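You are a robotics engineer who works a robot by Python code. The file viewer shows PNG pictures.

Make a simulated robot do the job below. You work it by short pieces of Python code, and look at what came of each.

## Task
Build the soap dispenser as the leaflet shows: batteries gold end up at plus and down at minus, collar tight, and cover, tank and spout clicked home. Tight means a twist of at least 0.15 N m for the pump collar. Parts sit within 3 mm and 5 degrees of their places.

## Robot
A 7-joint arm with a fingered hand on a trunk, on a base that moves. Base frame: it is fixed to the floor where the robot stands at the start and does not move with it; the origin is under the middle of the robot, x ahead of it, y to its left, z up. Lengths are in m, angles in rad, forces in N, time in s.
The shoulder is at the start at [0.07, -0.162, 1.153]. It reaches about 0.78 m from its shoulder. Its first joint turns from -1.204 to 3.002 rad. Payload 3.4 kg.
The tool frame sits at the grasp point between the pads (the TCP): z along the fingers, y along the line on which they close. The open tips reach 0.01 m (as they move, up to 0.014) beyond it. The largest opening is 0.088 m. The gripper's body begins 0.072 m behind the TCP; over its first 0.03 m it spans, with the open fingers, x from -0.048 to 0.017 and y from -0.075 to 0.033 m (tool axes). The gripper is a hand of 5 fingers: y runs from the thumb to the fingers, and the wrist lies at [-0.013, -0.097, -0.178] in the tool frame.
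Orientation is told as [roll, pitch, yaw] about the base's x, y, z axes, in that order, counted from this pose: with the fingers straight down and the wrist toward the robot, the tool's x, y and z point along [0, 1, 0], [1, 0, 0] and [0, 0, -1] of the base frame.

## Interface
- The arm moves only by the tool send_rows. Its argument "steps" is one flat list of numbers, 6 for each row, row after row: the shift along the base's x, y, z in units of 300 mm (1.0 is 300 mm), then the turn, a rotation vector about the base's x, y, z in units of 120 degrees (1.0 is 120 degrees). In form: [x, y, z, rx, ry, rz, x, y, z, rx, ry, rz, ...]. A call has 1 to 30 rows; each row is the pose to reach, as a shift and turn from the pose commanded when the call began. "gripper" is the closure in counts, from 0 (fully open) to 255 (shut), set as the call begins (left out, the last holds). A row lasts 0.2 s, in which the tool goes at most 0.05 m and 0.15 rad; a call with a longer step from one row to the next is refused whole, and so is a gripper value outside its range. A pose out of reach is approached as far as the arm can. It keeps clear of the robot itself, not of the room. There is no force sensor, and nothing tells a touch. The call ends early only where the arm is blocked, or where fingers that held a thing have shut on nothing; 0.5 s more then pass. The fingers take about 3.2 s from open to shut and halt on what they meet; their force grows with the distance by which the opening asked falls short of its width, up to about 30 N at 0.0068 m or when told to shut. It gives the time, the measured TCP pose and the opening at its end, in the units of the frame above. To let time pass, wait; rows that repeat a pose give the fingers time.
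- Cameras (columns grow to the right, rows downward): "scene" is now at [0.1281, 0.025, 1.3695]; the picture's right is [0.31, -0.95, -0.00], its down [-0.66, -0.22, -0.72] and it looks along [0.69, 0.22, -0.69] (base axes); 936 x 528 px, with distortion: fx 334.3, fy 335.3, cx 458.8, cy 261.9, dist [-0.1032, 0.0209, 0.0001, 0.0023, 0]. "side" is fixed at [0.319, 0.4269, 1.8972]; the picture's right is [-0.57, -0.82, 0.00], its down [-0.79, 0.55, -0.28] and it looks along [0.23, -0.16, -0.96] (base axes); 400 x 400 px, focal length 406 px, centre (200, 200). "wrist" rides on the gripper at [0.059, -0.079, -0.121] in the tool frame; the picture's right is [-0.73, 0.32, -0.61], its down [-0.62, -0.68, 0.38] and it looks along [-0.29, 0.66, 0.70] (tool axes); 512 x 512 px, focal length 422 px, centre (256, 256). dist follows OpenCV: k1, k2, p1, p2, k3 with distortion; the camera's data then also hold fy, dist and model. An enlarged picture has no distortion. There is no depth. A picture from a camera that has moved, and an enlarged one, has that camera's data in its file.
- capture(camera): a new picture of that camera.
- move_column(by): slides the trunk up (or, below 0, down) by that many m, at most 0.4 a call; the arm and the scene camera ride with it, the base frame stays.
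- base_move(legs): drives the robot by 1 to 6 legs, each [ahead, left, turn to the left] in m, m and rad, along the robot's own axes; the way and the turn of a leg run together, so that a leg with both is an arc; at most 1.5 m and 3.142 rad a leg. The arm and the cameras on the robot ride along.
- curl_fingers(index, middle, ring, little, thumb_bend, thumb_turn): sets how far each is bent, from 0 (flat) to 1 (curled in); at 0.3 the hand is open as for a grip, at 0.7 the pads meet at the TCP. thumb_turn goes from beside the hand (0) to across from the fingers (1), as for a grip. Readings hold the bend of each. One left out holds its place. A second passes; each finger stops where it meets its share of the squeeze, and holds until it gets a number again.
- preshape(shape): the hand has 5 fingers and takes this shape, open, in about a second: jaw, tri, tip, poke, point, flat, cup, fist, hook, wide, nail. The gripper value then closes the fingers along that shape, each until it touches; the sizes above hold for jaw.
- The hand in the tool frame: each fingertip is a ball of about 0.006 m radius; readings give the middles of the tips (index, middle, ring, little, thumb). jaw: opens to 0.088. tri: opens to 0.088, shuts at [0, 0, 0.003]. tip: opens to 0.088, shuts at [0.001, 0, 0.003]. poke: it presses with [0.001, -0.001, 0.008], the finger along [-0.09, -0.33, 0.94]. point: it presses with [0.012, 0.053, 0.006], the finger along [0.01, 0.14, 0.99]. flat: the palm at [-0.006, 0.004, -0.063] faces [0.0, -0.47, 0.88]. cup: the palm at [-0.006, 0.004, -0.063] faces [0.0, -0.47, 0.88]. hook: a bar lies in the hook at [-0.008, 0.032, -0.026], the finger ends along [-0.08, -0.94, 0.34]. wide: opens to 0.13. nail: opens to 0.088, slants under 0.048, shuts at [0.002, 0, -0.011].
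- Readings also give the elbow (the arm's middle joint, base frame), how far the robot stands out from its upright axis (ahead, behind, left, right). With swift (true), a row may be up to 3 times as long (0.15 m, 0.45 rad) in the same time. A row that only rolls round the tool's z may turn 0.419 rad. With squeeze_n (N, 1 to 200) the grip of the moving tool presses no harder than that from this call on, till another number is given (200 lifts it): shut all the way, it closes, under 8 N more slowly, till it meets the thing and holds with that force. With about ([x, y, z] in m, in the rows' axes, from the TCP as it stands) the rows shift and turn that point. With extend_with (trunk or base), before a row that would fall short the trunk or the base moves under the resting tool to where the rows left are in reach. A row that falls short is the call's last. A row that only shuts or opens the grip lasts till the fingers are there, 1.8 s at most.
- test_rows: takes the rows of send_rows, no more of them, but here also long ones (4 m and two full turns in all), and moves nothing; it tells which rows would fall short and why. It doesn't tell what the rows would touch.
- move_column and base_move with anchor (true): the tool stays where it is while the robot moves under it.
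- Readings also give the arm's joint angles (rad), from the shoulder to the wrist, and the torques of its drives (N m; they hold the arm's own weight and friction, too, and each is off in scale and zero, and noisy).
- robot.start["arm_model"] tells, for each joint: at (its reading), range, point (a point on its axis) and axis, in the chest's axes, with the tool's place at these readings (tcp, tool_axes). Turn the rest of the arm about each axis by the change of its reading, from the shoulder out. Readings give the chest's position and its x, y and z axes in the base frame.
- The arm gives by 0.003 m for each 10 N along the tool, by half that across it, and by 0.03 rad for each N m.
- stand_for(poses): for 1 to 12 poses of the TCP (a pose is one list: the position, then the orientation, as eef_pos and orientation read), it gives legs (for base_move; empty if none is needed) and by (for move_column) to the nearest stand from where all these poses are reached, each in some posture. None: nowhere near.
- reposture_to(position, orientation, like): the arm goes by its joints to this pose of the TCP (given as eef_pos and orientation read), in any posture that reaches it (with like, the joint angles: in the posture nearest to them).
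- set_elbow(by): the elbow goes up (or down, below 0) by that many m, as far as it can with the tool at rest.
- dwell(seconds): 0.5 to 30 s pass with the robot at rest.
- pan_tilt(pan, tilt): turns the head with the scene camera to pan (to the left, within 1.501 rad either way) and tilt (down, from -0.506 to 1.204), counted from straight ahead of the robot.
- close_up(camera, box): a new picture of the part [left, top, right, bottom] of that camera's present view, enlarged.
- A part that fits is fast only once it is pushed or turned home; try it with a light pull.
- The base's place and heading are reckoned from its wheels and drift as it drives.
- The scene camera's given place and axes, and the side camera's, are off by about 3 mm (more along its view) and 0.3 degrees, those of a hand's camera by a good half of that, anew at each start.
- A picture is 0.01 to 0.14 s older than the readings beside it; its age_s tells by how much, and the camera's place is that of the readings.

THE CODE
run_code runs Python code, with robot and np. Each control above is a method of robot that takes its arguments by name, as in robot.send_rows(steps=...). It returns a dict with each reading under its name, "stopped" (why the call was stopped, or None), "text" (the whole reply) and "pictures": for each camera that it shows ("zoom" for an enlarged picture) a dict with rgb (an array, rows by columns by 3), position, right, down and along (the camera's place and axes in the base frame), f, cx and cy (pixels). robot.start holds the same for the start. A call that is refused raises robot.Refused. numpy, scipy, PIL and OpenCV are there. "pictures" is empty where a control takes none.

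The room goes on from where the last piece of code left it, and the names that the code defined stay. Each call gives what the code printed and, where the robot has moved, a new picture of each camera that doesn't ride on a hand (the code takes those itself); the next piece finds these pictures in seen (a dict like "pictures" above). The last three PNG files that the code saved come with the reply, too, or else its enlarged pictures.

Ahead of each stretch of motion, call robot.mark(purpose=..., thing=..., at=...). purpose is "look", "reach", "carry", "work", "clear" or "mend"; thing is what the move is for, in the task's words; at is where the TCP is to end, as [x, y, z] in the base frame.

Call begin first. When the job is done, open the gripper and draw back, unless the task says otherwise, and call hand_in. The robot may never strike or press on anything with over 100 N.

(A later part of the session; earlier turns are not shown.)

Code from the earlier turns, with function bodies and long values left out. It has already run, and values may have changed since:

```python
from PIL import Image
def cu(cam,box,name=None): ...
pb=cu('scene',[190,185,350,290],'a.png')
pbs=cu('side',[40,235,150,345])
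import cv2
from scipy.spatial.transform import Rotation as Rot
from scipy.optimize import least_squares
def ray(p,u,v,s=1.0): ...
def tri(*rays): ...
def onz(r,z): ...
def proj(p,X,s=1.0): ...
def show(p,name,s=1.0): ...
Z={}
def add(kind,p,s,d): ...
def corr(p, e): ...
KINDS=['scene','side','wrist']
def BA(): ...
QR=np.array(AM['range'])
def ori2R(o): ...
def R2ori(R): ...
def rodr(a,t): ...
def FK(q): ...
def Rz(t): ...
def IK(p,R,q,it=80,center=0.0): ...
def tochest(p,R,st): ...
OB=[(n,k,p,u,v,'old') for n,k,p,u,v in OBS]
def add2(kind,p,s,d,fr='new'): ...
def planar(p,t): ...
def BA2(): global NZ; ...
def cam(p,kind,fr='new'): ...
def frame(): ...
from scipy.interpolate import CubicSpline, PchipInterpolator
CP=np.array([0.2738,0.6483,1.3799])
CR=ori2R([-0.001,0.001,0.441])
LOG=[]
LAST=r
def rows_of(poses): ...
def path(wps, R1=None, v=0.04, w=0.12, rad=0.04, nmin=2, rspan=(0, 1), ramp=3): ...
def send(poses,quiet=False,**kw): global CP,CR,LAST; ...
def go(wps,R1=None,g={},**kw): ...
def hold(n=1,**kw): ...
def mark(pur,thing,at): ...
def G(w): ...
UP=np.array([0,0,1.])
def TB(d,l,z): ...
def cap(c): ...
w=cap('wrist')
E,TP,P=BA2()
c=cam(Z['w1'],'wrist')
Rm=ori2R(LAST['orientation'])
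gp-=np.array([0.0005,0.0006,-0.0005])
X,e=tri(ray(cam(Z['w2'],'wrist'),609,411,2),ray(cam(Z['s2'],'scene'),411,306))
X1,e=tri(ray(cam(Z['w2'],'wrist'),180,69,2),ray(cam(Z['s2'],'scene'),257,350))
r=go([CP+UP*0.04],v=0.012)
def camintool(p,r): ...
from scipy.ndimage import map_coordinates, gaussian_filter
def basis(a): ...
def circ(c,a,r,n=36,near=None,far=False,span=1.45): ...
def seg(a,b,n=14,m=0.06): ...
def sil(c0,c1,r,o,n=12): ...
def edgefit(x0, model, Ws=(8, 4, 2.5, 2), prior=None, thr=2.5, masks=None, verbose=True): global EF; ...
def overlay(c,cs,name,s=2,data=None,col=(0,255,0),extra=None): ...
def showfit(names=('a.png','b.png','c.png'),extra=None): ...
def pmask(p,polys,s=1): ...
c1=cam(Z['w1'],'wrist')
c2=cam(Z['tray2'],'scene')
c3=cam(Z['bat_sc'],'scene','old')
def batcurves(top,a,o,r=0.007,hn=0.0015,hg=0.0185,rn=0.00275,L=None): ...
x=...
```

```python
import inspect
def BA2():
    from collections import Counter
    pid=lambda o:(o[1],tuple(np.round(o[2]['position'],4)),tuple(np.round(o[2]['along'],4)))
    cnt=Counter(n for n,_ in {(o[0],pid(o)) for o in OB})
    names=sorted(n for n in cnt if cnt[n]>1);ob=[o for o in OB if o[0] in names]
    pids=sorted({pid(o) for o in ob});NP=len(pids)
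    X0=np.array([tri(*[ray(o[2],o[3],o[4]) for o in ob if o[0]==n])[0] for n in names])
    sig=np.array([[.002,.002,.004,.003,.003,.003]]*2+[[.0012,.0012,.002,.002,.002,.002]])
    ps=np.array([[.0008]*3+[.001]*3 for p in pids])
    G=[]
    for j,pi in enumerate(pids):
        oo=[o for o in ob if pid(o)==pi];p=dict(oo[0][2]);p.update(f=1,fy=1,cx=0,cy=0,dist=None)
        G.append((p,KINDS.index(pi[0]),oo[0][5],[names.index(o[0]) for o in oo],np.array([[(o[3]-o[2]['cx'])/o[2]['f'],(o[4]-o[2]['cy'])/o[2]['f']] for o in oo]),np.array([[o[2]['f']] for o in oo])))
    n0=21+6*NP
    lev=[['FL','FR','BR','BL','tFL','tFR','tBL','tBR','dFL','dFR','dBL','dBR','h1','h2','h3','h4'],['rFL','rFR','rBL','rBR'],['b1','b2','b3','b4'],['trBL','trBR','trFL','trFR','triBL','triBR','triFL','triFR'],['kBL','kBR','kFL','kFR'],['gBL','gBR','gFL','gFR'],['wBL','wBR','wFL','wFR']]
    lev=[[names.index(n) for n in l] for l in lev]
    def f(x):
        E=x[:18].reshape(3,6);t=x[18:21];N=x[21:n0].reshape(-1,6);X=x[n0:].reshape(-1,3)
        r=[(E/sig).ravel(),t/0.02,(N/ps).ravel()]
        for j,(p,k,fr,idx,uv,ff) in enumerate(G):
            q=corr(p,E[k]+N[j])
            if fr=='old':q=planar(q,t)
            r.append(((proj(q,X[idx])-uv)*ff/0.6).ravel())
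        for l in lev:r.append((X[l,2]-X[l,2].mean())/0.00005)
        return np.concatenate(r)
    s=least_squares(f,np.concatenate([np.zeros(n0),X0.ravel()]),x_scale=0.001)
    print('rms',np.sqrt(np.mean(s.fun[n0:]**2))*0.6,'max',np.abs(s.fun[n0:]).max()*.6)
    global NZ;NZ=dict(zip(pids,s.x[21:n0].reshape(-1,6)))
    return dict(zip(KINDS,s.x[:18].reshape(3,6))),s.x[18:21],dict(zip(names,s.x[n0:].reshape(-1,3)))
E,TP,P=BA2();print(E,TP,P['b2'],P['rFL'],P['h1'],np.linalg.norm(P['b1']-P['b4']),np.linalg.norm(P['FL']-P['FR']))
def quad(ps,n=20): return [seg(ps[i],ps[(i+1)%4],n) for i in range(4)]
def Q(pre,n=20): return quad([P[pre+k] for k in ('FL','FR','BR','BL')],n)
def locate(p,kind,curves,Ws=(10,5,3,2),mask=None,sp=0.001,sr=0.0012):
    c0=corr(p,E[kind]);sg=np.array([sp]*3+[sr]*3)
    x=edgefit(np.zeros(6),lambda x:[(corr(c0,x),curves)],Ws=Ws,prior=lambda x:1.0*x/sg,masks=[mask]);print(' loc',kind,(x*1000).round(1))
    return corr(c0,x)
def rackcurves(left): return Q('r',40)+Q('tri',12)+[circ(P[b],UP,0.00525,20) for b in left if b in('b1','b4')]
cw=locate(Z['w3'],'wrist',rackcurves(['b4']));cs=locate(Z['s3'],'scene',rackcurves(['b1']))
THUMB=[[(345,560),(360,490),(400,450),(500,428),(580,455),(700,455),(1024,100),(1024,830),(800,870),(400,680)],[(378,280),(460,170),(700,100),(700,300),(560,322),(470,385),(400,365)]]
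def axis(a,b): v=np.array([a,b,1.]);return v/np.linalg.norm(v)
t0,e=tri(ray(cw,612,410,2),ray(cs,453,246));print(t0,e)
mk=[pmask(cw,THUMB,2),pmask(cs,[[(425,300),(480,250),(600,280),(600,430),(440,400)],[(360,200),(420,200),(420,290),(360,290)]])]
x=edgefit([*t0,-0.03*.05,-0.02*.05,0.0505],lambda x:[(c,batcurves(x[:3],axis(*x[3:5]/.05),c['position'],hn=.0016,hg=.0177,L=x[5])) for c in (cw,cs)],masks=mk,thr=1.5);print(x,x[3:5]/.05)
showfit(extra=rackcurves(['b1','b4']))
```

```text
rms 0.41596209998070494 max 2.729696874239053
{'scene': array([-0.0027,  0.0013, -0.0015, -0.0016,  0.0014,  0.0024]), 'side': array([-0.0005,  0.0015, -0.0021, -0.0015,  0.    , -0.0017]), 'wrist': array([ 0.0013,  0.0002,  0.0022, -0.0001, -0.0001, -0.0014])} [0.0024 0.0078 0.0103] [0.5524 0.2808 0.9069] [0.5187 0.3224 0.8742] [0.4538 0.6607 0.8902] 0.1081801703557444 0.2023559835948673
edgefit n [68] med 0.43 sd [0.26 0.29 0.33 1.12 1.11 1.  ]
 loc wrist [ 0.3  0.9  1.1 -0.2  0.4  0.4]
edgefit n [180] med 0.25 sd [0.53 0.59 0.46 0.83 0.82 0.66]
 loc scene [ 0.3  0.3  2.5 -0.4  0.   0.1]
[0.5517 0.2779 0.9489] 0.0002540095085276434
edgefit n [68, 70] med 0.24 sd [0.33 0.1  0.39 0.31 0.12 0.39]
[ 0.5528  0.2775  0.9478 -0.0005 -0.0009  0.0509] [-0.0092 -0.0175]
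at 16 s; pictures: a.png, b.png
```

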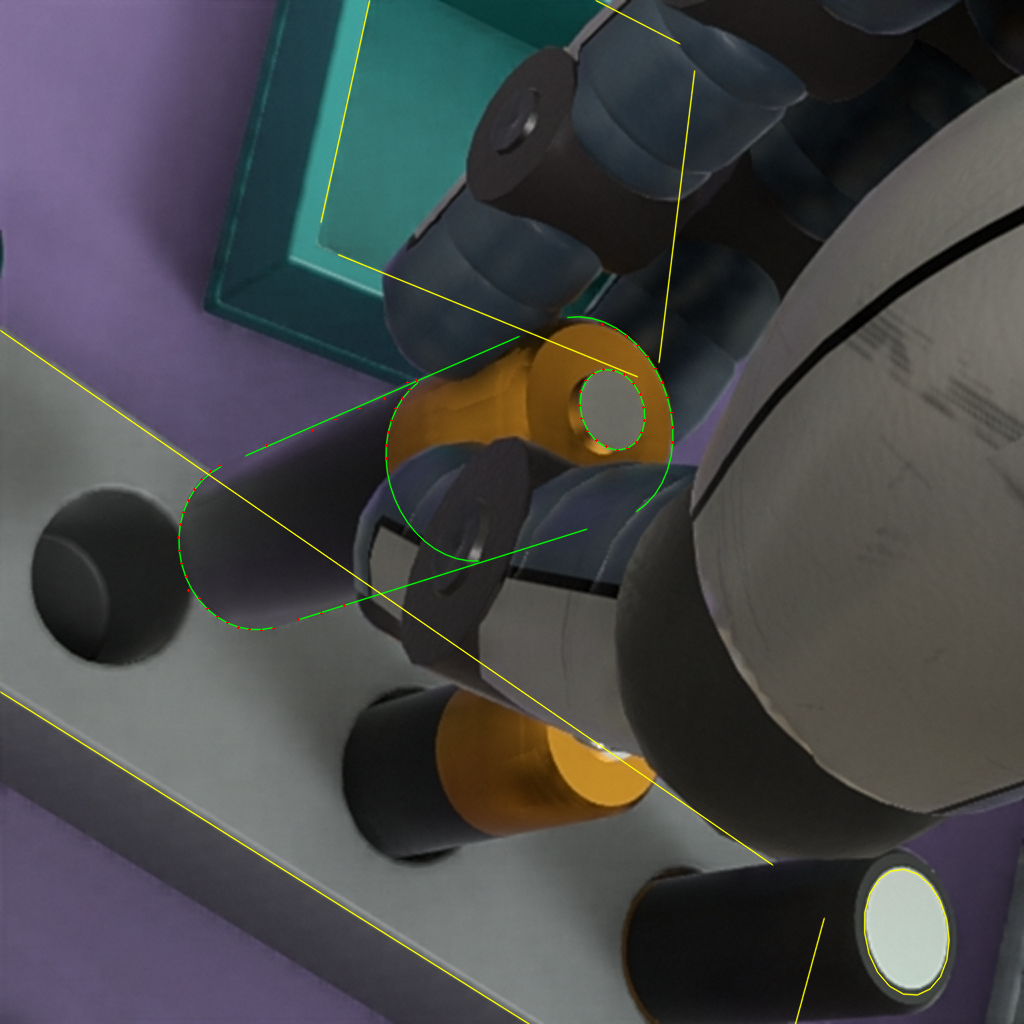

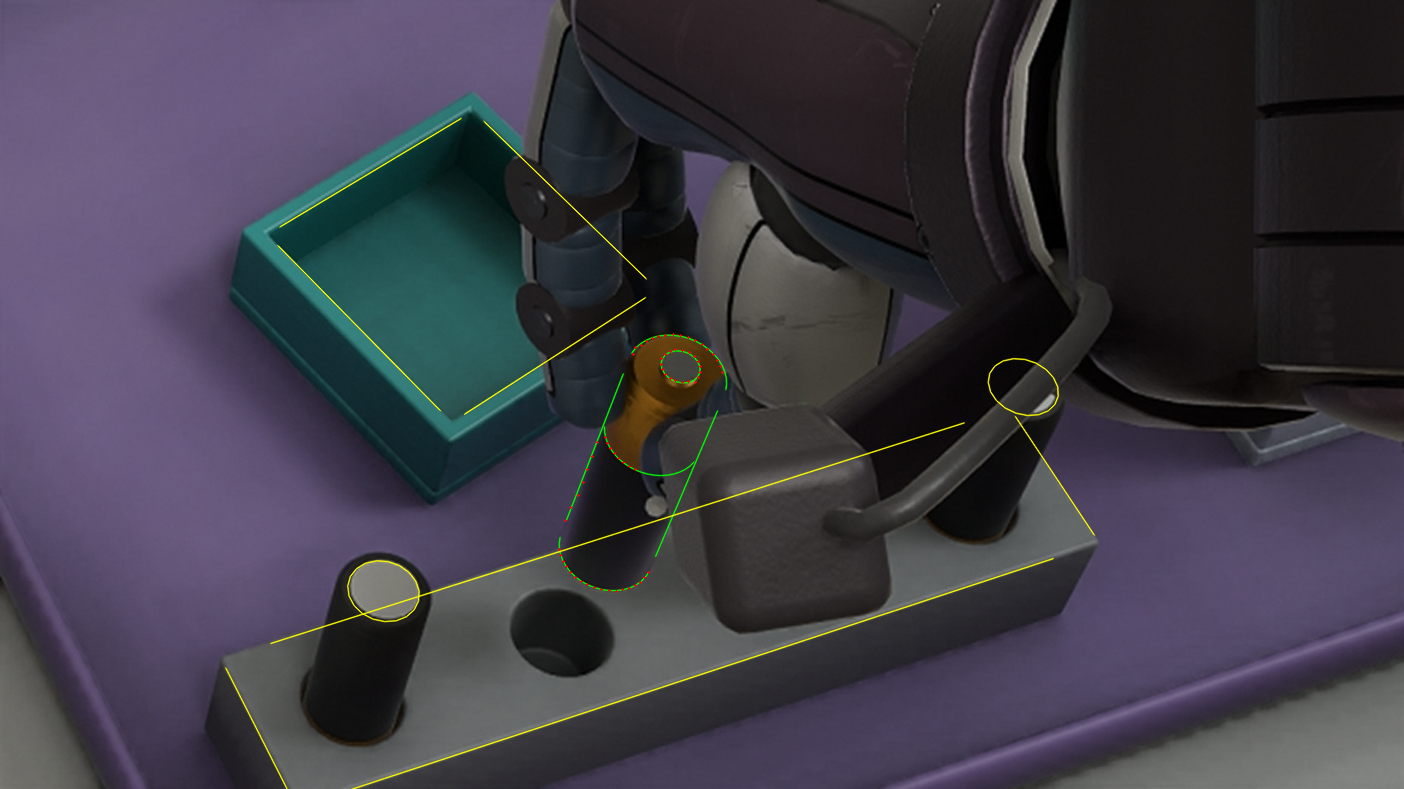

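```python
U,Vv=frame();YAW=np.arctan2(Vv[1],Vv[0]);Rb=ori2R([0,0,YAW])
Cw=np.array([[-0.7261,0.3231,-0.6069],[-0.6236,-0.6813,0.3834],[-0.2898,0.6568,0.6962]]).T
WC=corr(dict(position=np.array([0.0592,-0.0792,-0.1208]),right=Cw[:,0],down=Cw[:,1],along=Cw[:,2]),E['wrist'])
def Cm(c): return np.stack([c['right'],c['down'],c['along']],1)
def vistool(c):
    R=Cm(c)@Cm(WC).T;return c['position']-R@WC['position'],R
def toolcam(p):
    q=dict(p);q.update({k:WC[k] for k in('position','right','down','along')});return q
tp,tR=vistool(cw);print('vis-cmd',(tp-CP)*1000,Rot.from_matrix(tR@CR.T).as_rotvec())
topT=tR.T@(x[:3]-tp);aT=tR.T@axis(*x[3:5]/.05);print(topT,aT)
def upright(R,aT):
    a=R@aT;v=np.cross(a,UP);return Rot.from_rotvec(v).as_matrix()@R
R1=upright(Rb,aT);botT=topT-aT*0.0505
tg=P['h1']+UP*0.005-R1@botT
ps=path([CP+UP*0.045,tg+UP*0.045,tg],R1,v=0.045,rad=0.03)
print(robot.test_rows(steps=rows_of(ps))['text'])
r=send(ps);print(r['fingertips'],r['joint angles'])
Z['w4']=cu('wrist',[20,150,380,510]);Z['w4z']=cu('wrist',[130,260,330,460]);show(Z['w4'],'a.png',2);show(Z['w4z'],'b.png',2)
```

```text
vis-cmd [ 1.9631 -0.5472 -1.6852] [ 0.0007 -0.0003  0.0047]
[-0.0014 -0.0021 -0.006 ] [-0.0118 -0.0149 -0.9998]
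every row is in reach
fingertips at the last pose, as now bent (base frame): [[0.458, 0.671, 0.936], [0.468, 0.659, 0.936], [0.461, 0.642, 0.995], [0.464, 0.633, 0.999], [0.446, 0.658, 0.938]]
t 18.7 cmd [0.4551 0.6627 0.9397] err mm [ 19.5 -68.6  45.8] rot [ 0.004 -0.005 -0.003] w 0.0 tq [11.35, 0.04, 3.79, -0.38, -0.37, -0.3, 0.03]
STOPPED time: 18.7
eef_pos: [0.4746, 0.5941, 0.9855]
orientation: [-0.01, 0.009, 0.403]
gripper_width: 0.0
shape: tri
bend: [0.71, 0.71, 0.96, 0.97, 0.7, 1.0]
fingertips: [[0.0074, 0.0013, 0.0028], [-0.0066, 0.0022, 0.0027], [-0.0216, -0.0053, -0.0477], [-0.0307, -0.0068, -0.0521], [0.0, -0.004, 0.0017]]
joint angles: [1.796, 0.23, -2.15, 2.054, 0.876, -1.257, 2.093]
joint torques: [11.35, 0.04, 3.79, -0.38, -0.37, -0.3, 0.03]
elbow: [0.498, 0.3506, 1.3041]
joints allow a turn about the tool's z of: [1.745, -1.222]
trunk travel left (down, up): [-0.739, 0.201]
robot x, y, heading: [0.073, 0.3797, 0.443]
stands out: [0.491, 0.261, 0.261, 0.276]
chest position: [0.073, 0.3821, 1.2536]
chest axes: [[0.9051, 0.4252, -0.0009], [-0.4252, 0.9051, -0.0012], [0.0003, 0.0015, 1.0]]
head pan, tilt: [-0.351, 0.92]
stopped in row 10: the held thing left the tool; the commanded pose is now the measured one
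Traceback (most recent call last):
  File "code22", line 18, in <module>
    r=send(ps);print(r['fingertips'],r['joint angles'])
  File "code15", line 41, in send
    print('STOPPED',r['text']);raise RuntimeError('stopped')
                               ^^^^^^^^^^^^^^^^^^^^^^^^^^^^^
RuntimeError: stopped
at 19 s; pictures: scene, side
```

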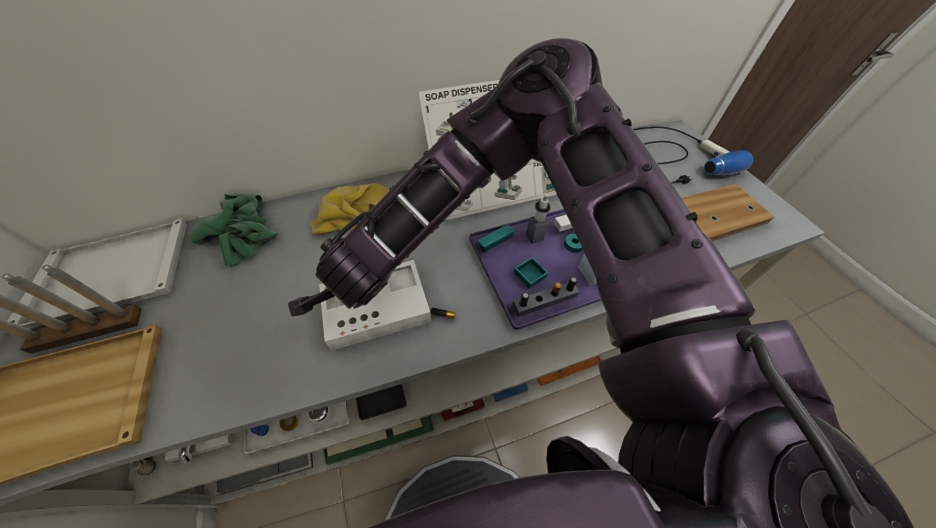

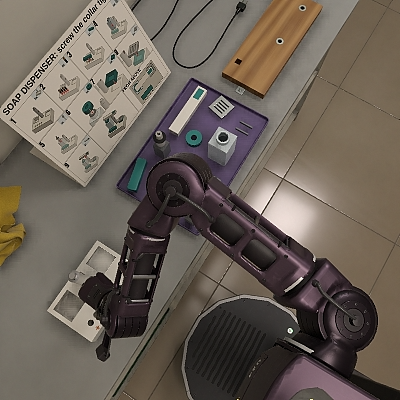

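```python
CP=np.array(LAST['eef_pos']);CR=ori2R(LAST['orientation'])
Z['d1']=cu('scene',[365,270,505,355],'a.png')
Z['d2']=cu('side',[70,220,190,340]);show(Z['d2'],'b.png',2.5)
w=cap('wrist');show(w,'c.png',2);Z['d3']=w
```

```text
at 19 s; pictures: a.png, b.png, c.png
```

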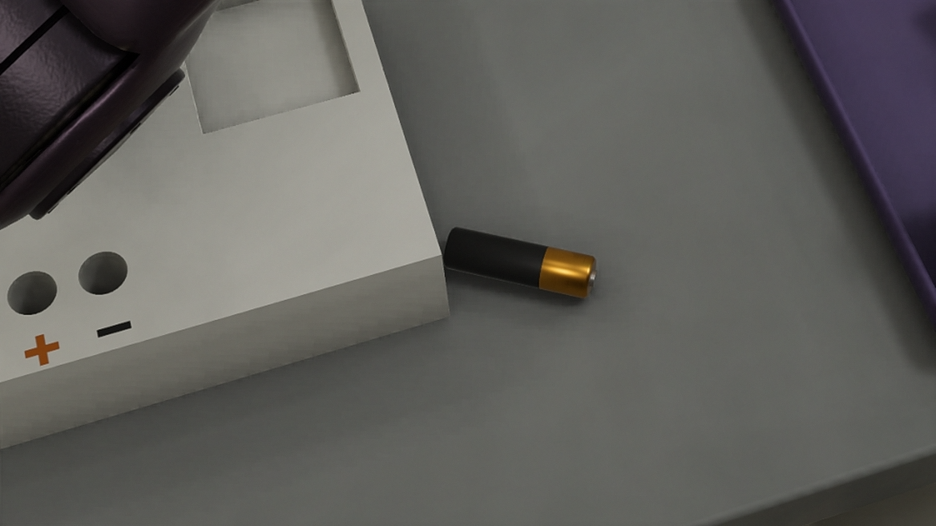

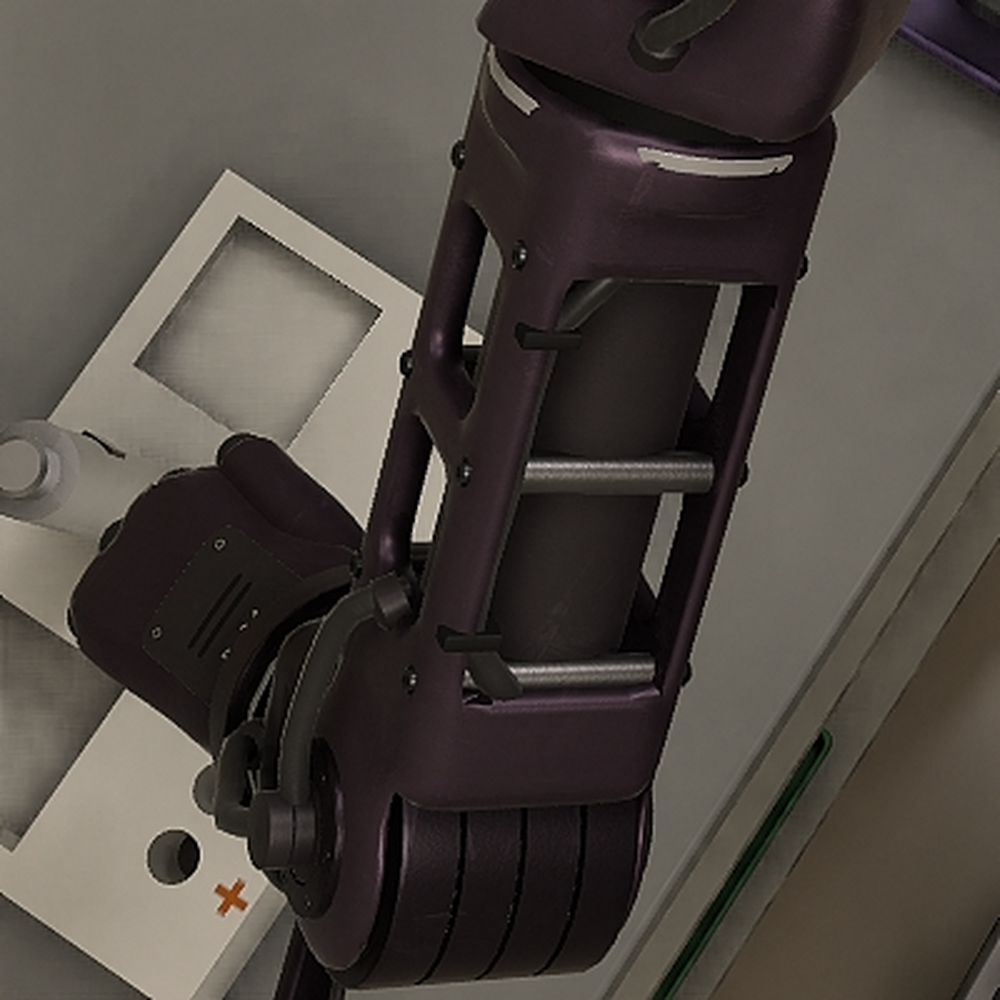

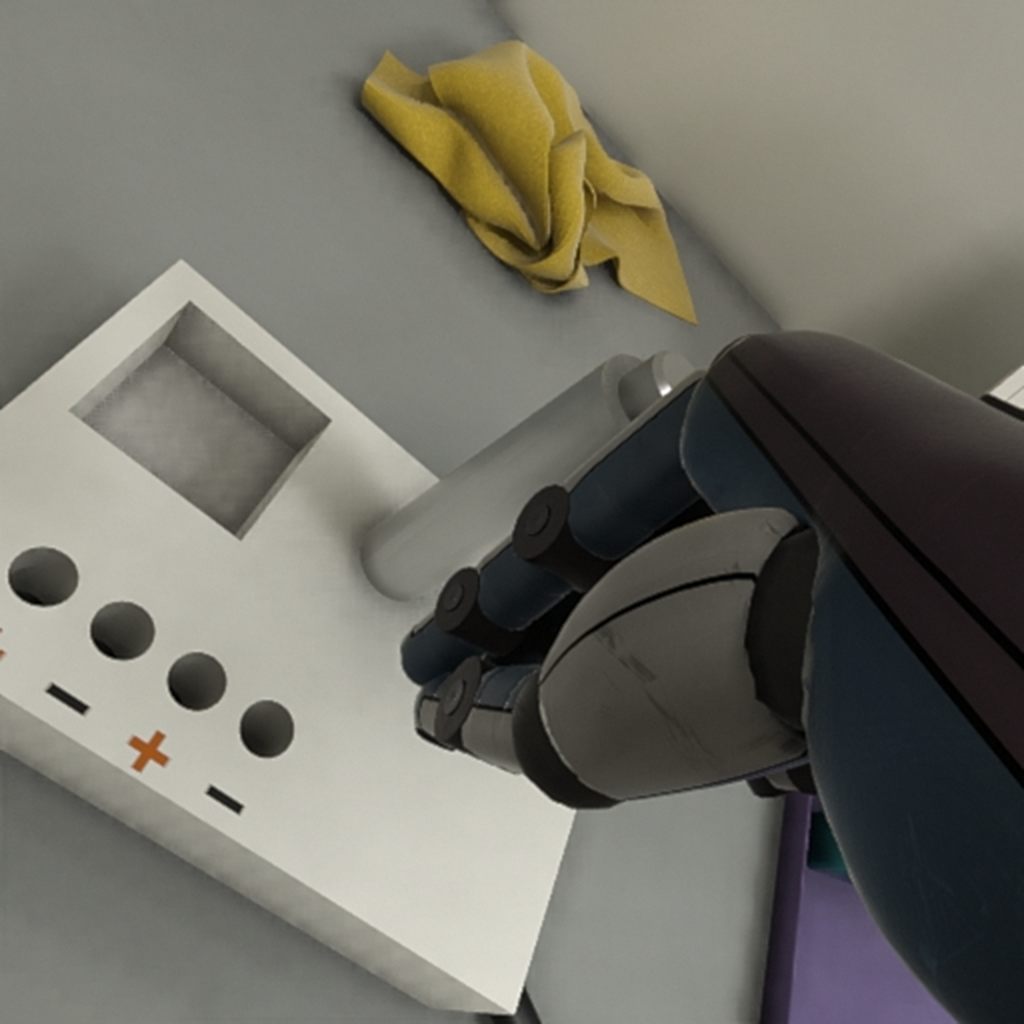

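```python
add2('wrist',Z['d3'],2,dict(BL=(181,260),tBL=(189.5,301),tBR=(331.5,421),tFR=(240,539.5),tFL=(69,410),h1=(43.5,576),h2=(122.5,630.5),h3=(197,681.5),h4=(267,729),plus2=(149,751),FR=(513,1015),tbBL=(166,343)))
E,TP,P=BA2();print(E,TP,P['b2'],P['rFL'],P['h1'],P['botFR'],P['botFL'],P['tbBL'],np.linalg.norm(P['b1']-P['b4']),np.linalg.norm(P['FL']-P['FR']))
U,Vv=frame();YAW=np.arctan2(Vv[1],Vv[0]);Rb=ori2R([0,0,YAW]);O=P['FL'].copy()
def B(u,v,z=0): return O+U*u+Vv*v+UP*z
def rect(u0,u1,v0,v1,z=0,n=16): return quad([B(u0,v0,z),B(u1,v0,z),B(u1,v1,z),B(u0,v1,z)],n)
def basecurves(g,holes=(0,1,2,3),tank=True,drip=True):
    cs=rect(*g[0:4],n=40)
    if tank: cs+=rect(*g[4:8])
    if drip: cs+=rect(*g[8:12])
    return cs+[circ(B(g[12]+i*g[13],g[14]),UP,g[15],24) for i in holes]
cams=[cam(Z['d3'],'wrist'),cam(Z['base2'],'scene'),cam(pbs,'side'),cam(pb,'scene','old')]
GB=edgefit([0,.2022,0,.1315,.0105,.0656,.066,.121,.1397,.1925,.067,.1202,.034,.022,.0266,.008],lambda g:[(c,basecurves(g)) for c in cams],Ws=(3,2,2));print((GB*1000).round(2))
cs=locate(Z['d1'],'scene',basecurves(GB),mask=pmask(Z['d1'],[[(0,0),(230,0),(190,90),(0,240)]]))
ZT=O[2]-0.0412
a=onz(ray(cs,595,277),ZT+.007);b=onz(ray(cs,452,247),ZT+.007);print(a,b,np.linalg.norm(a-b));an=np.arctan2(*(a-b)[1::-1])
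def lying(x,c):
    ax=np.array([np.cos(x[2]/.05),np.sin(x[2]/.05),0]);top=np.array([x[0],x[1],ZT+.007])
    return [circ(top-ax*.0177,ax,.007,near=c['position'],span=1.3),circ(top-ax*.0495,ax,.007,near=c['position'],span=1.2)]+sil(top-ax*.003,top-ax*.048,.007,c['position'],20)
x=edgefit([a[0],a[1],an*.05],lambda x:[(cs,lying(x,cs))],Ws=(5,3,2));showfit(extra=basecurves(GB))
LT=np.array([x[0],x[1],ZT+.007]);LA=np.array([np.cos(x[2]/.05),np.sin(x[2]/.05),0])
def L(p): return np.array([(p-O)@U,(p-O)@Vv,p[2]-O[2]])*1000
print(LT,LA,L(LT),L(LT-LA*.0505),np.degrees(np.arctan2(LA@Vv,LA@U)))
```

```text
rms 0.4144110084798277 max 2.7202836548348204
{'scene': array([-0.0027,  0.0012, -0.0011, -0.0015,  0.0014,  0.0026]), 'side': array([-0.0003,  0.0016, -0.0013, -0.0015, -0.    , -0.0018]), 'wrist': array([ 0.0014, -0.    ,  0.0022,  0.0001, -0.0002, -0.0017])} [0.0025 0.008  0.0098] [0.5523 0.2807 0.9074] [0.5186 0.3222 0.8748] [0.4539 0.6601 0.8908] [0.4958 0.4952 0.8486] [0.4154 0.6802 0.85  ] [0.5307 0.7182 0.8669] 0.10803918606059812 0.20209183175459827
edgefit n [281, 378, 379, 377] med 0.02 sd [0.04 0.05 0.04 0.07 0.07 0.07 0.08 0.09 0.09 0.08 0.1  0.11 0.06 0.04 0.04 0.03]
[ -0.34 202.12  -0.14 132.12  10.17  65.43  66.47 121.64 139.52 192.55  67.34 120.59  33.78  22.04  26.99   7.46]
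edgefit n [141] med 0.01 sd [0.61 0.61 0.44 0.9  0.89 0.75]
 loc scene [-0.2  0.2 -0.3 -0.3  0.   0.6]
[0.5098 0.4479 0.8566] [0.517  0.4965 0.8566] 0.049151662074919965
edgefit n [64] med 0.19 sd [0.16 0.08 0.33]
[0.5091 0.4475 0.8566] [-0.1556 -0.9878  0.    ] [250.8515  -6.263  -34.2   ] [208.1228  20.6538 -34.2   ] -32.20871750913794
at 19 s; pictures: a.png
```

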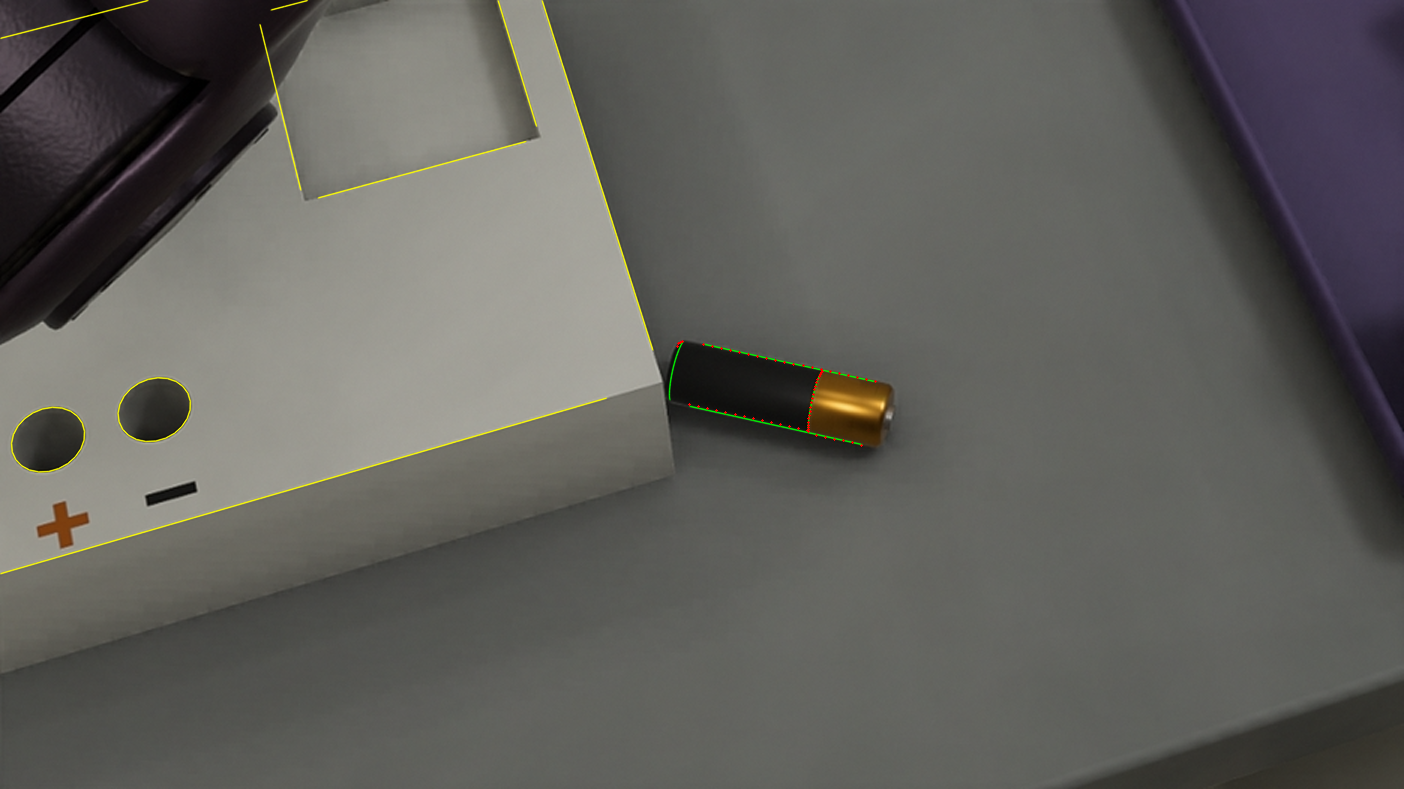

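```python
CH=np.array([0.073,0.3802,1.2526]);HC=0.4392
def ikw(p,R,q,center=0.5,it=60): return IK(Rz(-HC)@(np.array(p)-CH),Rz(-HC)@R,np.array(q,float),it,center)
def best(p,R,n=14):
    rs=np.random.RandomState(0);out=[]
    for i in range(n):
        q,e,m=ikw(p,R,rs.uniform(QR[:,0],QR[:,1]) if i else LAST['joint angles'])
        if e<0.002: out.append((round(m,2),tuple(q.round(1).tolist())))
    return sorted(set(out))[::-1][:3]
def graspR(sign,al):
    x=-LA*sign;z=-UP;y=np.cross(z,x);R=np.stack([x,y,z],1)
    return Rot.from_rotvec(np.cross(-UP,-LA)*al).as_matrix()@R
gpt=LT-LA*0.015
for sign in (1,-1):
    Rg=graspR(sign,np.radians(20));print('sign',sign,'grasp',best(gpt,Rg))
    Ru=Rot.from_rotvec(np.cross(LA,UP)*np.pi/2).as_matrix()@Rg
    for dy in (-120,-90,-60,-30,0):
        Rf=Rz(np.radians(dy))@Ru
        print('   ',dy,'z az',np.degrees(np.arctan2(-Rf[:,2]@U,Rf[:,2]@Vv)).round(),'turn',np.degrees(np.linalg.norm(Rot.from_matrix(Rf@Rg.T).as_rotvec())).round(),best(P['h1']+UP*0.035,Rf,8))
```

```text
sign 1 grasp [(np.float64(0.15), (-0.1, -0.1, -0.1, 2.1, -0.2, -1.3, 0.8)), (np.float64(0.15), (-0.1, -0.1, -0.1, 2.1, -0.3, -1.3, 0.8)), (np.float64(0.05), (1.2, 0.7, -2.1, 2.1, 0.2, -1.4, 2.6))]
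    -120 z az 118.0 turn 139.0 []
    -90 z az 148.0 turn 120.0 []
    -60 z az 178.0 turn 104.0 []
    -30 z az -152.0 turn 94.0 []
    0 z az -122.0 turn 90.0 []
sign -1 grasp [(np.float64(0.45), (1.3, 0.7, -2.0, 1.4, -0.8, 1.0, 0.7)), (np.float64(0.44), (1.3, 0.7, -2.0, 1.4, -0.8, 1.0, 0.7)), (np.float64(0.39), (1.3, 0.7, -1.9, 1.4, 2.3, -1.0, -2.3))]
    -120 z az 118.0 turn 139.0 [(np.float64(0.74), (1.1, 0.5, -1.8, 1.4, 0.3, 0.4, 2.1))]
    -90 z az 148.0 turn 120.0 [(np.float64(0.19), (1.1, 0.1, -1.9, 0.6, -0.0, 1.2, 2.4))]
    -60 z az 178.0 turn 104.0 []
    -30 z az -152.0 turn 94.0 []
    0 z az -122.0 turn 90.0 []
at 19 s; pictures: none, as the robot has not moved
```

```python
for sign in (1,-1):
    Rg=graspR(sign,np.radians(20));print('sign',sign)
    Ru=Rot.from_rotvec(np.cross(LA,UP)*np.pi/2).as_matrix()@Rg
    for dy in (60,90,120,150,180,210):
        Rf=Rz(np.radians(dy))@Ru
        print('   ',dy,'z az',np.degrees(np.arctan2(-Rf[:,2]@U,Rf[:,2]@Vv)).round(),'turn',np.degrees(np.linalg.norm(Rot.from_matrix(Rf@Rg.T).as_rotvec())).round(),[(float(a),b) for a,b in best(P['h1']+UP*0.035,Rf,10)])
```

```text
sign 1
    60 z az -62.0 turn 104.0 []
    90 z az -32.0 turn 120.0 [(0.3, (0.1, -0.1, -0.9, 1.7, -1.0, -1.0, -0.3)), (0.22, (0.0, -0.2, -0.8, 1.7, 2.1, 0.9, 2.7))]
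    120 z az -2.0 turn 139.0 [(0.6, (0.2, 0.2, -1.0, 1.9, -0.4, -0.7, -0.6)), (0.44, (0.0, 0.0, -0.7, 1.9, -0.1, -0.6, -1.2)), (0.43, (0.0, 0.0, -0.7, 1.9, -0.1, -0.6, -1.2))]
    150 z az 28.0 turn 159.0 [(0.69, (0.8, 0.6, -1.5, 1.8, -0.2, -0.2, -0.3)), (0.69, (0.4, 0.4, -1.0, 1.8, 1.0, -0.4, -1.8)), (0.62, (0.2, 0.2, -0.6, 1.8, 1.0, -0.7, -2.1))]
    180 z az 58.0 turn 180.0 [(0.52, (1.3, 0.5, -2.0, 1.5, 0.3, 0.6, -0.5)), (0.31, (0.6, 0.4, -0.8, 1.5, 1.9, -1.0, -2.7)), (0.29, (1.4, 0.4, -2.3, 1.5, -2.5, -0.6, 2.4))]
    210 z az 88.0 turn 159.0 [(0.04, (1.3, 0.2, -2.1, 0.8, -0.0, 1.4, -0.4)), (0.04, (1.2, 0.2, -2.0, 0.8, -0.1, 1.4, -0.3)), (0.01, (1.4, 0.1, -2.5, 0.8, -2.8, -1.4, 2.6))]
sign -1
    60 z az -62.0 turn 104.0 []
    90 z az -32.0 turn 120.0 []
    120 z az -2.0 turn 139.0 []
    150 z az 28.0 turn 159.0 [(0.22, (-0.0, -0.2, -0.8, 1.6, 1.9, 1.1, -0.6)), (0.22, (-0.0, -0.2, -0.8, 1.6, -1.3, -1.1, 2.6))]
    180 z az 58.0 turn 180.0 [(0.59, (0.2, 0.2, -0.9, 1.9, -0.7, -0.8, 2.4)), (0.45, (-0.0, 0.0, -0.7, 1.9, -0.6, -0.6, 2.0)), (0.39, (0.0, 0.1, -0.8, 1.9, 2.5, 0.7, -1.0))]
    210 z az 88.0 turn 159.0 [(0.67, (0.5, 0.5, -1.2, 1.8, -0.2, -0.3, 2.3)), (0.6, (0.6, 0.5, -1.2, 1.8, -0.3, -0.3, 2.4)), (0.53, (0.1, 0.1, -0.5, 1.8, 0.8, -0.6, 0.7))]
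at 19 s; pictures: none, as the robot has not moved
```

```python
WC=corr(dict(position=np.array([0.0592,-0.0792,-0.1208]),right=Cw[:,0],down=Cw[:,1],along=Cw[:,2]),E['wrist']);print(WC['position'])
def tipc(c,tips,r=.006): return [circ(np.array(t),np.array(t)-c['position'],r) for t in tips]
c=toolcam(Z['w1']);overlay(c,tipc(c,LOG[0][2]['fingertips']),'a.png')
c=toolcam(Z['w3']);overlay(c,tipc(c,LOG[3][2]['fingertips']),'b.png')
def handsph(w,shape='tri'):
    h=w/2+.006;S=[]
    def chain(ps,r):
        for a,b in zip(ps[:-1],ps[1:]):
            for t in np.linspace(0,1,4):S.append([*(np.array(a)*(1-t)+np.array(b)*t),r])
    for x0,x1 in ((.006,.011),(-.008,-.006)):
        S.append([x0,h,.003,.006]);chain([(x0,h+.004,-.012),(x1,.5*h+.024,-.035),(x1,.024,-.068)],.008)
    if shape=='tri':
        chain([(-.021,-.005,-.05),(-.023,.008,-.031),(-.023,.022,-.068)],.009);chain([(-.031,-.006,-.055),(-.036,.004,-.04),(-.039,.016,-.072)],.009)
    else:
        S.append([-.023,h,0,.006]);chain([(-.023,h+.004,-.014),(-.023,.5*h+.024,-.036),(-.023,.022,-.068)],.008);S.append([-.036,h,-.012,.006]);chain([(-.037,h+.002,-.025),(-.038,.5*h+.018,-.045),(-.039,.016,-.072)],.008)
    S.append([0,-h,.002,.007]);chain([(0,-h-.006,-.012),(0,-h*.7-.016,-.04)],.01);chain([(0,-h*.6-.016,-.05),(0,-.03,-.09)],.018)
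    for xx in (0,-.028):chain([(xx,.012,-.08),(xx,-.04,-.11)],.02)
    chain([(-.013,-.06,-.13),(-.013,-.097,-.178)],.047)
    chain([(.063,-.088,-.131),(.03,-.08,-.15)],.022)
    return np.array(S)
def dbox(p,lo,hi):
    d=np.maximum(np.array(lo)-p,p-np.array(hi));return np.linalg.norm(np.maximum(d,0),axis=1)+np.minimum(d.max(1),0)
def dcyl(p,c,r,top):
    d=np.stack([np.linalg.norm(p[:,:2]-c,axis=1)-r,p[:,2]-top],1);return np.linalg.norm(np.maximum(d,0),axis=1)+np.minimum(d.max(1),0)
def clear(p,R,S):
    X=p+S[:,:3]@R.T;l=np.stack([(X-O)@U,(X-O)@Vv,X[:,2]-O[2]],1)
    d=dict(table=X[:,2]-ZT,base=dbox(l,[0,0,-.05],[.202,.132,0]),post=np.minimum(dcyl(l,[.108,.094],.013,.108),dcyl(l,[.108,.094],.0085,.119)))
    return {k:(round(float((v-S[:,3]).min()*1000),1),int((v-S[:,3]).argmin())) for k,v in d.items()}
Rg=graspR(1,np.radians(20));gp=LT-LA*0.013;gp[2]=ZT+0.011
print(clear(gp,Rg,handsph(.028)))
pre=gp-Rg[:,2]*0.03
ps=path([B(.235,-.005,.075),pre],Rg,v=0.03,rad=0.06,rspan=(0,0.85))
for p,R in ps: print(L(p).round(),clear(p,R,handsph(.028)))
print(robot.test_rows(steps=rows_of(ps+[(gp,Rg)]))['text'])
Ru=Rot.from_rotvec(np.cross(LA,UP)*np.pi/2).as_matrix()@Rg;Rf=Rz(np.radians(150))@Ru
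rv=Rot.from_matrix(Rf@Rg.T).as_rotvec();print(rv,Rg.T@rv)
a=gp+UP*.085;b=P['h1']+UP*.055
ps2=[(a+(b-a)*t,Rot.from_rotvec(rv*t).as_matrix()@Rg) for t in np.linspace(0,1,11)]+[(P['h1']+UP*.02,Rf)]
for p,R in ps2: print(L(p).round(),clear(p,R,handsph(.014)))
print(robot.test_rows(steps=rows_of(ps+[(gp,Rg)]+ps2))['text'])
```

```text
[ 0.0576 -0.0773 -0.1201]
{'table': (-0.6, 9), 'base': (24.0, 34), 'post': (136.1, 0)}
[109.  19.  94.] {'table': (125.9, 9), 'base': (84.7, 9), 'post': (26.5, 3)}
[123.  16.  92.] {'table': (123.6, 9), 'base': (82.4, 9), 'post': (28.6, 3)}
[147.  12.  88.] {'table': (119.9, 9), 'base': (78.7, 9), 'post': (42.0, 4)}
[173.   7.  84.] {'table': (115.7, 9), 'base': (74.5, 9), 'post': (66.4, 4)}
[199.   2.  78.] {'table': (108.9, 9), 'base': (68.4, 9), 'post': (94.1, 4)}
[221.  -2.  64.] {'table': (94.4, 9), 'base': (58.6, 34), 'post': (118.9, 0)}
[237.  -4.  42.] {'table': (72.2, 9), 'base': (44.8, 34), 'post': (135.1, 0)}
[245.  -5.  19.] {'table': (48.9, 9), 'base': (34.8, 34), 'post': (142.9, 0)}
[247.  -5.   4.] {'table': (33.8, 9), 'base': (33.4, 34), 'post': (145.3, 0)}
[249.  -5.  -2.] {'table': (27.6, 9), 'base': (34.3, 34), 'post': (146.3, 0)}
every row is in reach
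fingertips at the last pose, as now bent (base frame): [[0.512, 0.464, 0.861], [0.511, 0.451, 0.856], [0.499, 0.422, 0.898], [0.496, 0.412, 0.9], [0.506, 0.458, 0.859]]
[-0.8098 -1.8231  1.9269] [-1.1516 -0.5163 -2.4697]
[240.   1.  55.] {'table': (84.4, 9), 'base': (54.8, 34), 'post': (135.7, 0)}
[219.   3.  55.] {'table': (84.7, 34), 'base': (45.6, 34), 'post': (114.6, 0)}
[199.   6.  55.] {'table': (82.7, 34), 'base': (41.8, 34), 'post': (92.3, 4)}
[178.   9.  55.] {'table': (81.2, 34), 'base': (40.0, 34), 'post': (75.0, 4)}
[157.  11.  55.] {'table': (80.3, 34), 'base': (39.1, 34), 'post': (63.8, 0)}
[137.  14.  55.] {'table': (80.1, 34), 'base': (38.9, 34), 'post': (53.5, 9)}
[116.  16.  55.] {'table': (78.3, 55), 'base': (39.5, 34), 'post': (47.0, 9)}
[96. 19. 55.] {'table': (63.4, 55), 'base': (40.7, 34), 'post': (49.8, 9)}
[75. 22. 55.] {'table': (55.0, 55), 'base': (42.5, 34), 'post': (53.0, 34)}
[54. 24. 55.] {'table': (53.8, 55), 'base': (44.8, 34), 'post': (56.9, 34)}
[34. 27. 55.] {'table': (59.8, 55), 'base': (42.3, 0), 'post': (62.8, 35)}
[34. 27. 20.] {'table': (24.8, 55), 'base': (7.3, 0), 'post': (62.8, 35)}
would fall short: row 14, 15, 16, 17, 18, 19, 20, 21, 22, 23 (row 14: joint 3, 6 at its end (1 is at the shoulder); short by 0.021 m and 0.279 rad; another posture of the arm reaches the last pose; with extend_with the robot looks for a place from which the rows are in reach)
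fingertips at the last pose, as now bent (base frame): [[0.453, 0.658, 0.904], [0.455, 0.662, 0.917], [0.435, 0.624, 0.947], [0.434, 0.622, 0.957], [0.457, 0.656, 0.911]]
at 19 s; pictures: scene, side, a.png, b.png
```

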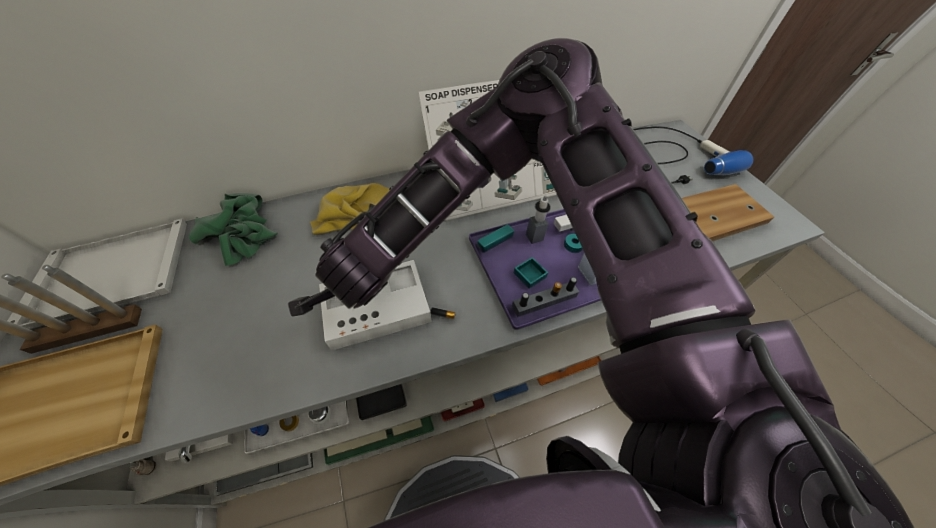

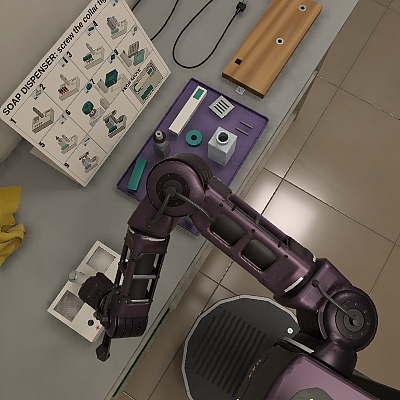

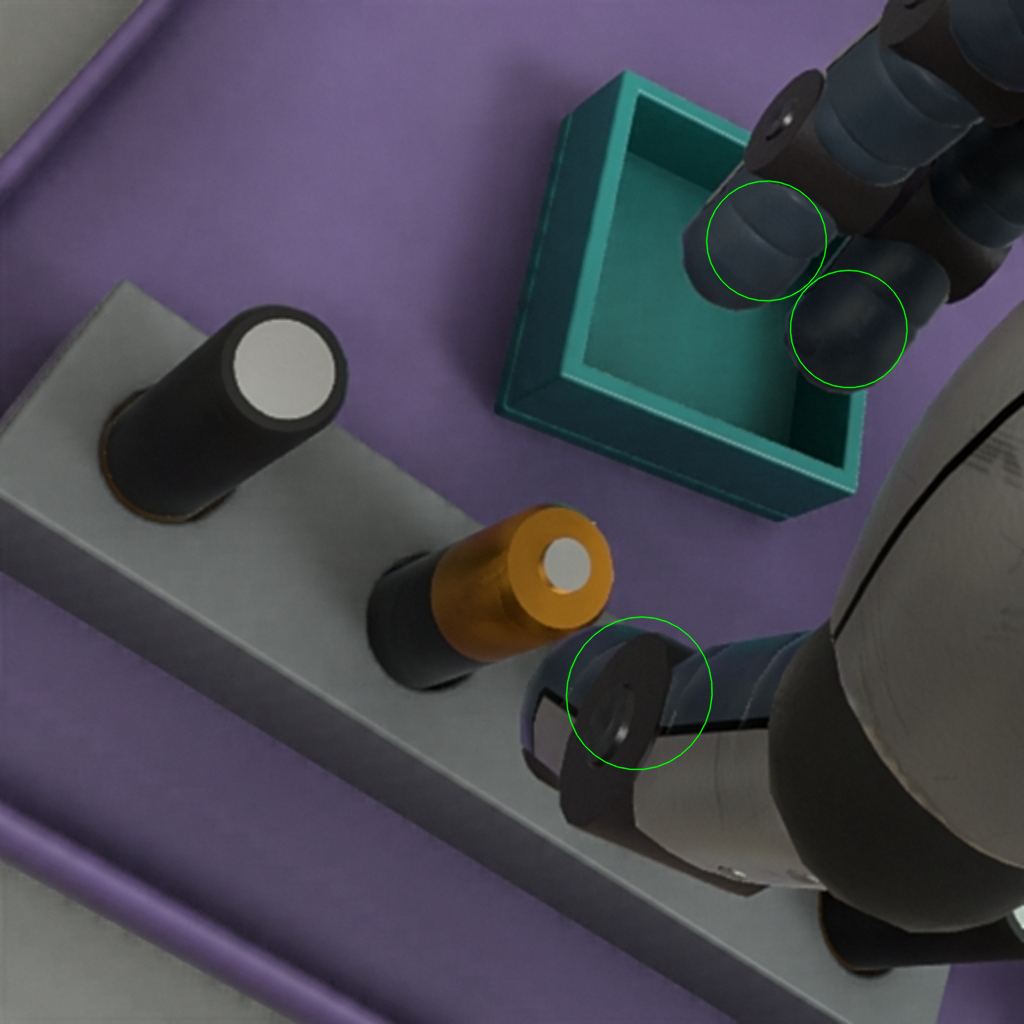

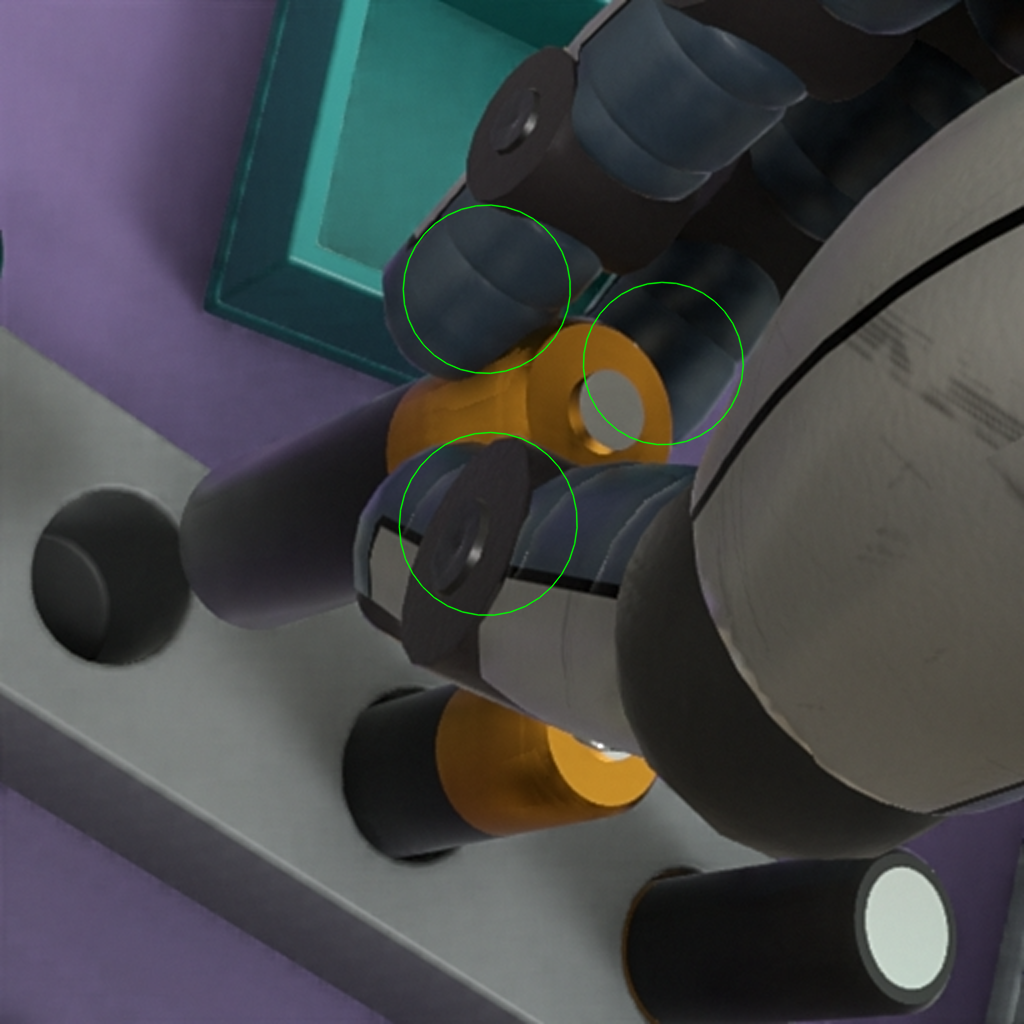

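```python
def turnpath(Rg,Rf,p0,p1,bump,n=26,lift=0.07):
    rv=Rot.from_matrix(Rf@Rg.T).as_rotvec();out=[]
    ha=Rg@np.array([0,.6,.8]);ax=np.cross(ha,UP);ax/=np.linalg.norm(ax)
    k=np.arange(n);sp=np.minimum(1,np.minimum((k+0.7)/2,(n-k-0.3)/2));T=np.cumsum(sp/sp.sum())
    for t in T:
        tr=np.clip((t-0.06)/0.94,0,1)
        R=Rot.from_rotvec(ax*bump*np.sin(np.pi*tr**0.7)).as_matrix()@Rot.from_rotvec(rv*tr).as_matrix()@Rg
        s=np.clip((t-0.2)/0.75,0,1);s=s*s*(3-2*s);p=p0+(p1-p0)*s
        p[2]=PchipInterpolator([0,.3,.8,1],[p0[2],p1[2]+.018,p1[2]+.016,p1[2]])(t)
        out.append((p,R))
    return out
gp[2]=ZT+.012
for dy in (140,150,160):
  for bump in (0.2,0.35):
    Rf=Rz(np.radians(dy))@Ru
    ps2=turnpath(Rg,Rf,gp,P['h1']+UP*.043,bump,18)
    print(dy,bump,robot.test_rows(steps=rows_of(ps+[(gp,Rg)]+ps2))['text'].split('\n')[0][:150],min(clear(p,R,handsph(.014))['table'] for p,R in ps2[3:]),min(clear(p,R,handsph(.014))['base'] for p,R in ps2))
```

```text
140 0.2 would fall short: row 14, 15, 16, 17, 18, 19, 20, 21, 22, 23, 24, 25, 26, 27, 28, 29 (row 14: joint 3, 6 at its end (1 is at the shoulder); short by 0 (47.8, 55) (24.9, 34)
140 0.35 would fall short: row 14, 15, 16, 17, 18, 19, 20, 21, 22, 23, 24, 25, 26, 27, 28, 29 (row 14: joint 3, 6, 7 at its end (1 is at the shoulder); short b (39.9, 55) (24.9, 34)
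150 0.2 would fall short: row 14, 15, 16, 17, 18, 19, 20, 21, 22, 23, 24, 25, 26, 27, 28, 29 (row 14: joint 3, 6 at its end (1 is at the shoulder); short by 0 (47.1, 55) (24.9, 34)
150 0.35 would fall short: row 14, 15, 16, 17, 18, 19, 20, 21, 22, 23, 24, 25, 26, 27, 28, 29 (row 14: joint 3, 6, 7 at its end (1 is at the shoulder); short b (35.9, 55) (24.9, 34)
160 0.2 would fall short: row 14, 15, 16, 17, 18, 19, 20, 21, 22, 23, 24, 25, 26, 27, 28, 29 (row 14: joint 3, 6 at its end (1 is at the shoulder); short by 0 (43.8, 55) (22.0, 55)
160 0.35 would fall short: row 14, 15, 16, 17, 18, 19, 20, 21, 22, 23, 24, 25, 26, 27, 28, 29 (row 14: joint 3, 6, 7 at its end (1 is at the shoulder); short b (31.7, 55) (22.0, 55)
at 19 s; pictures: scene, side
```

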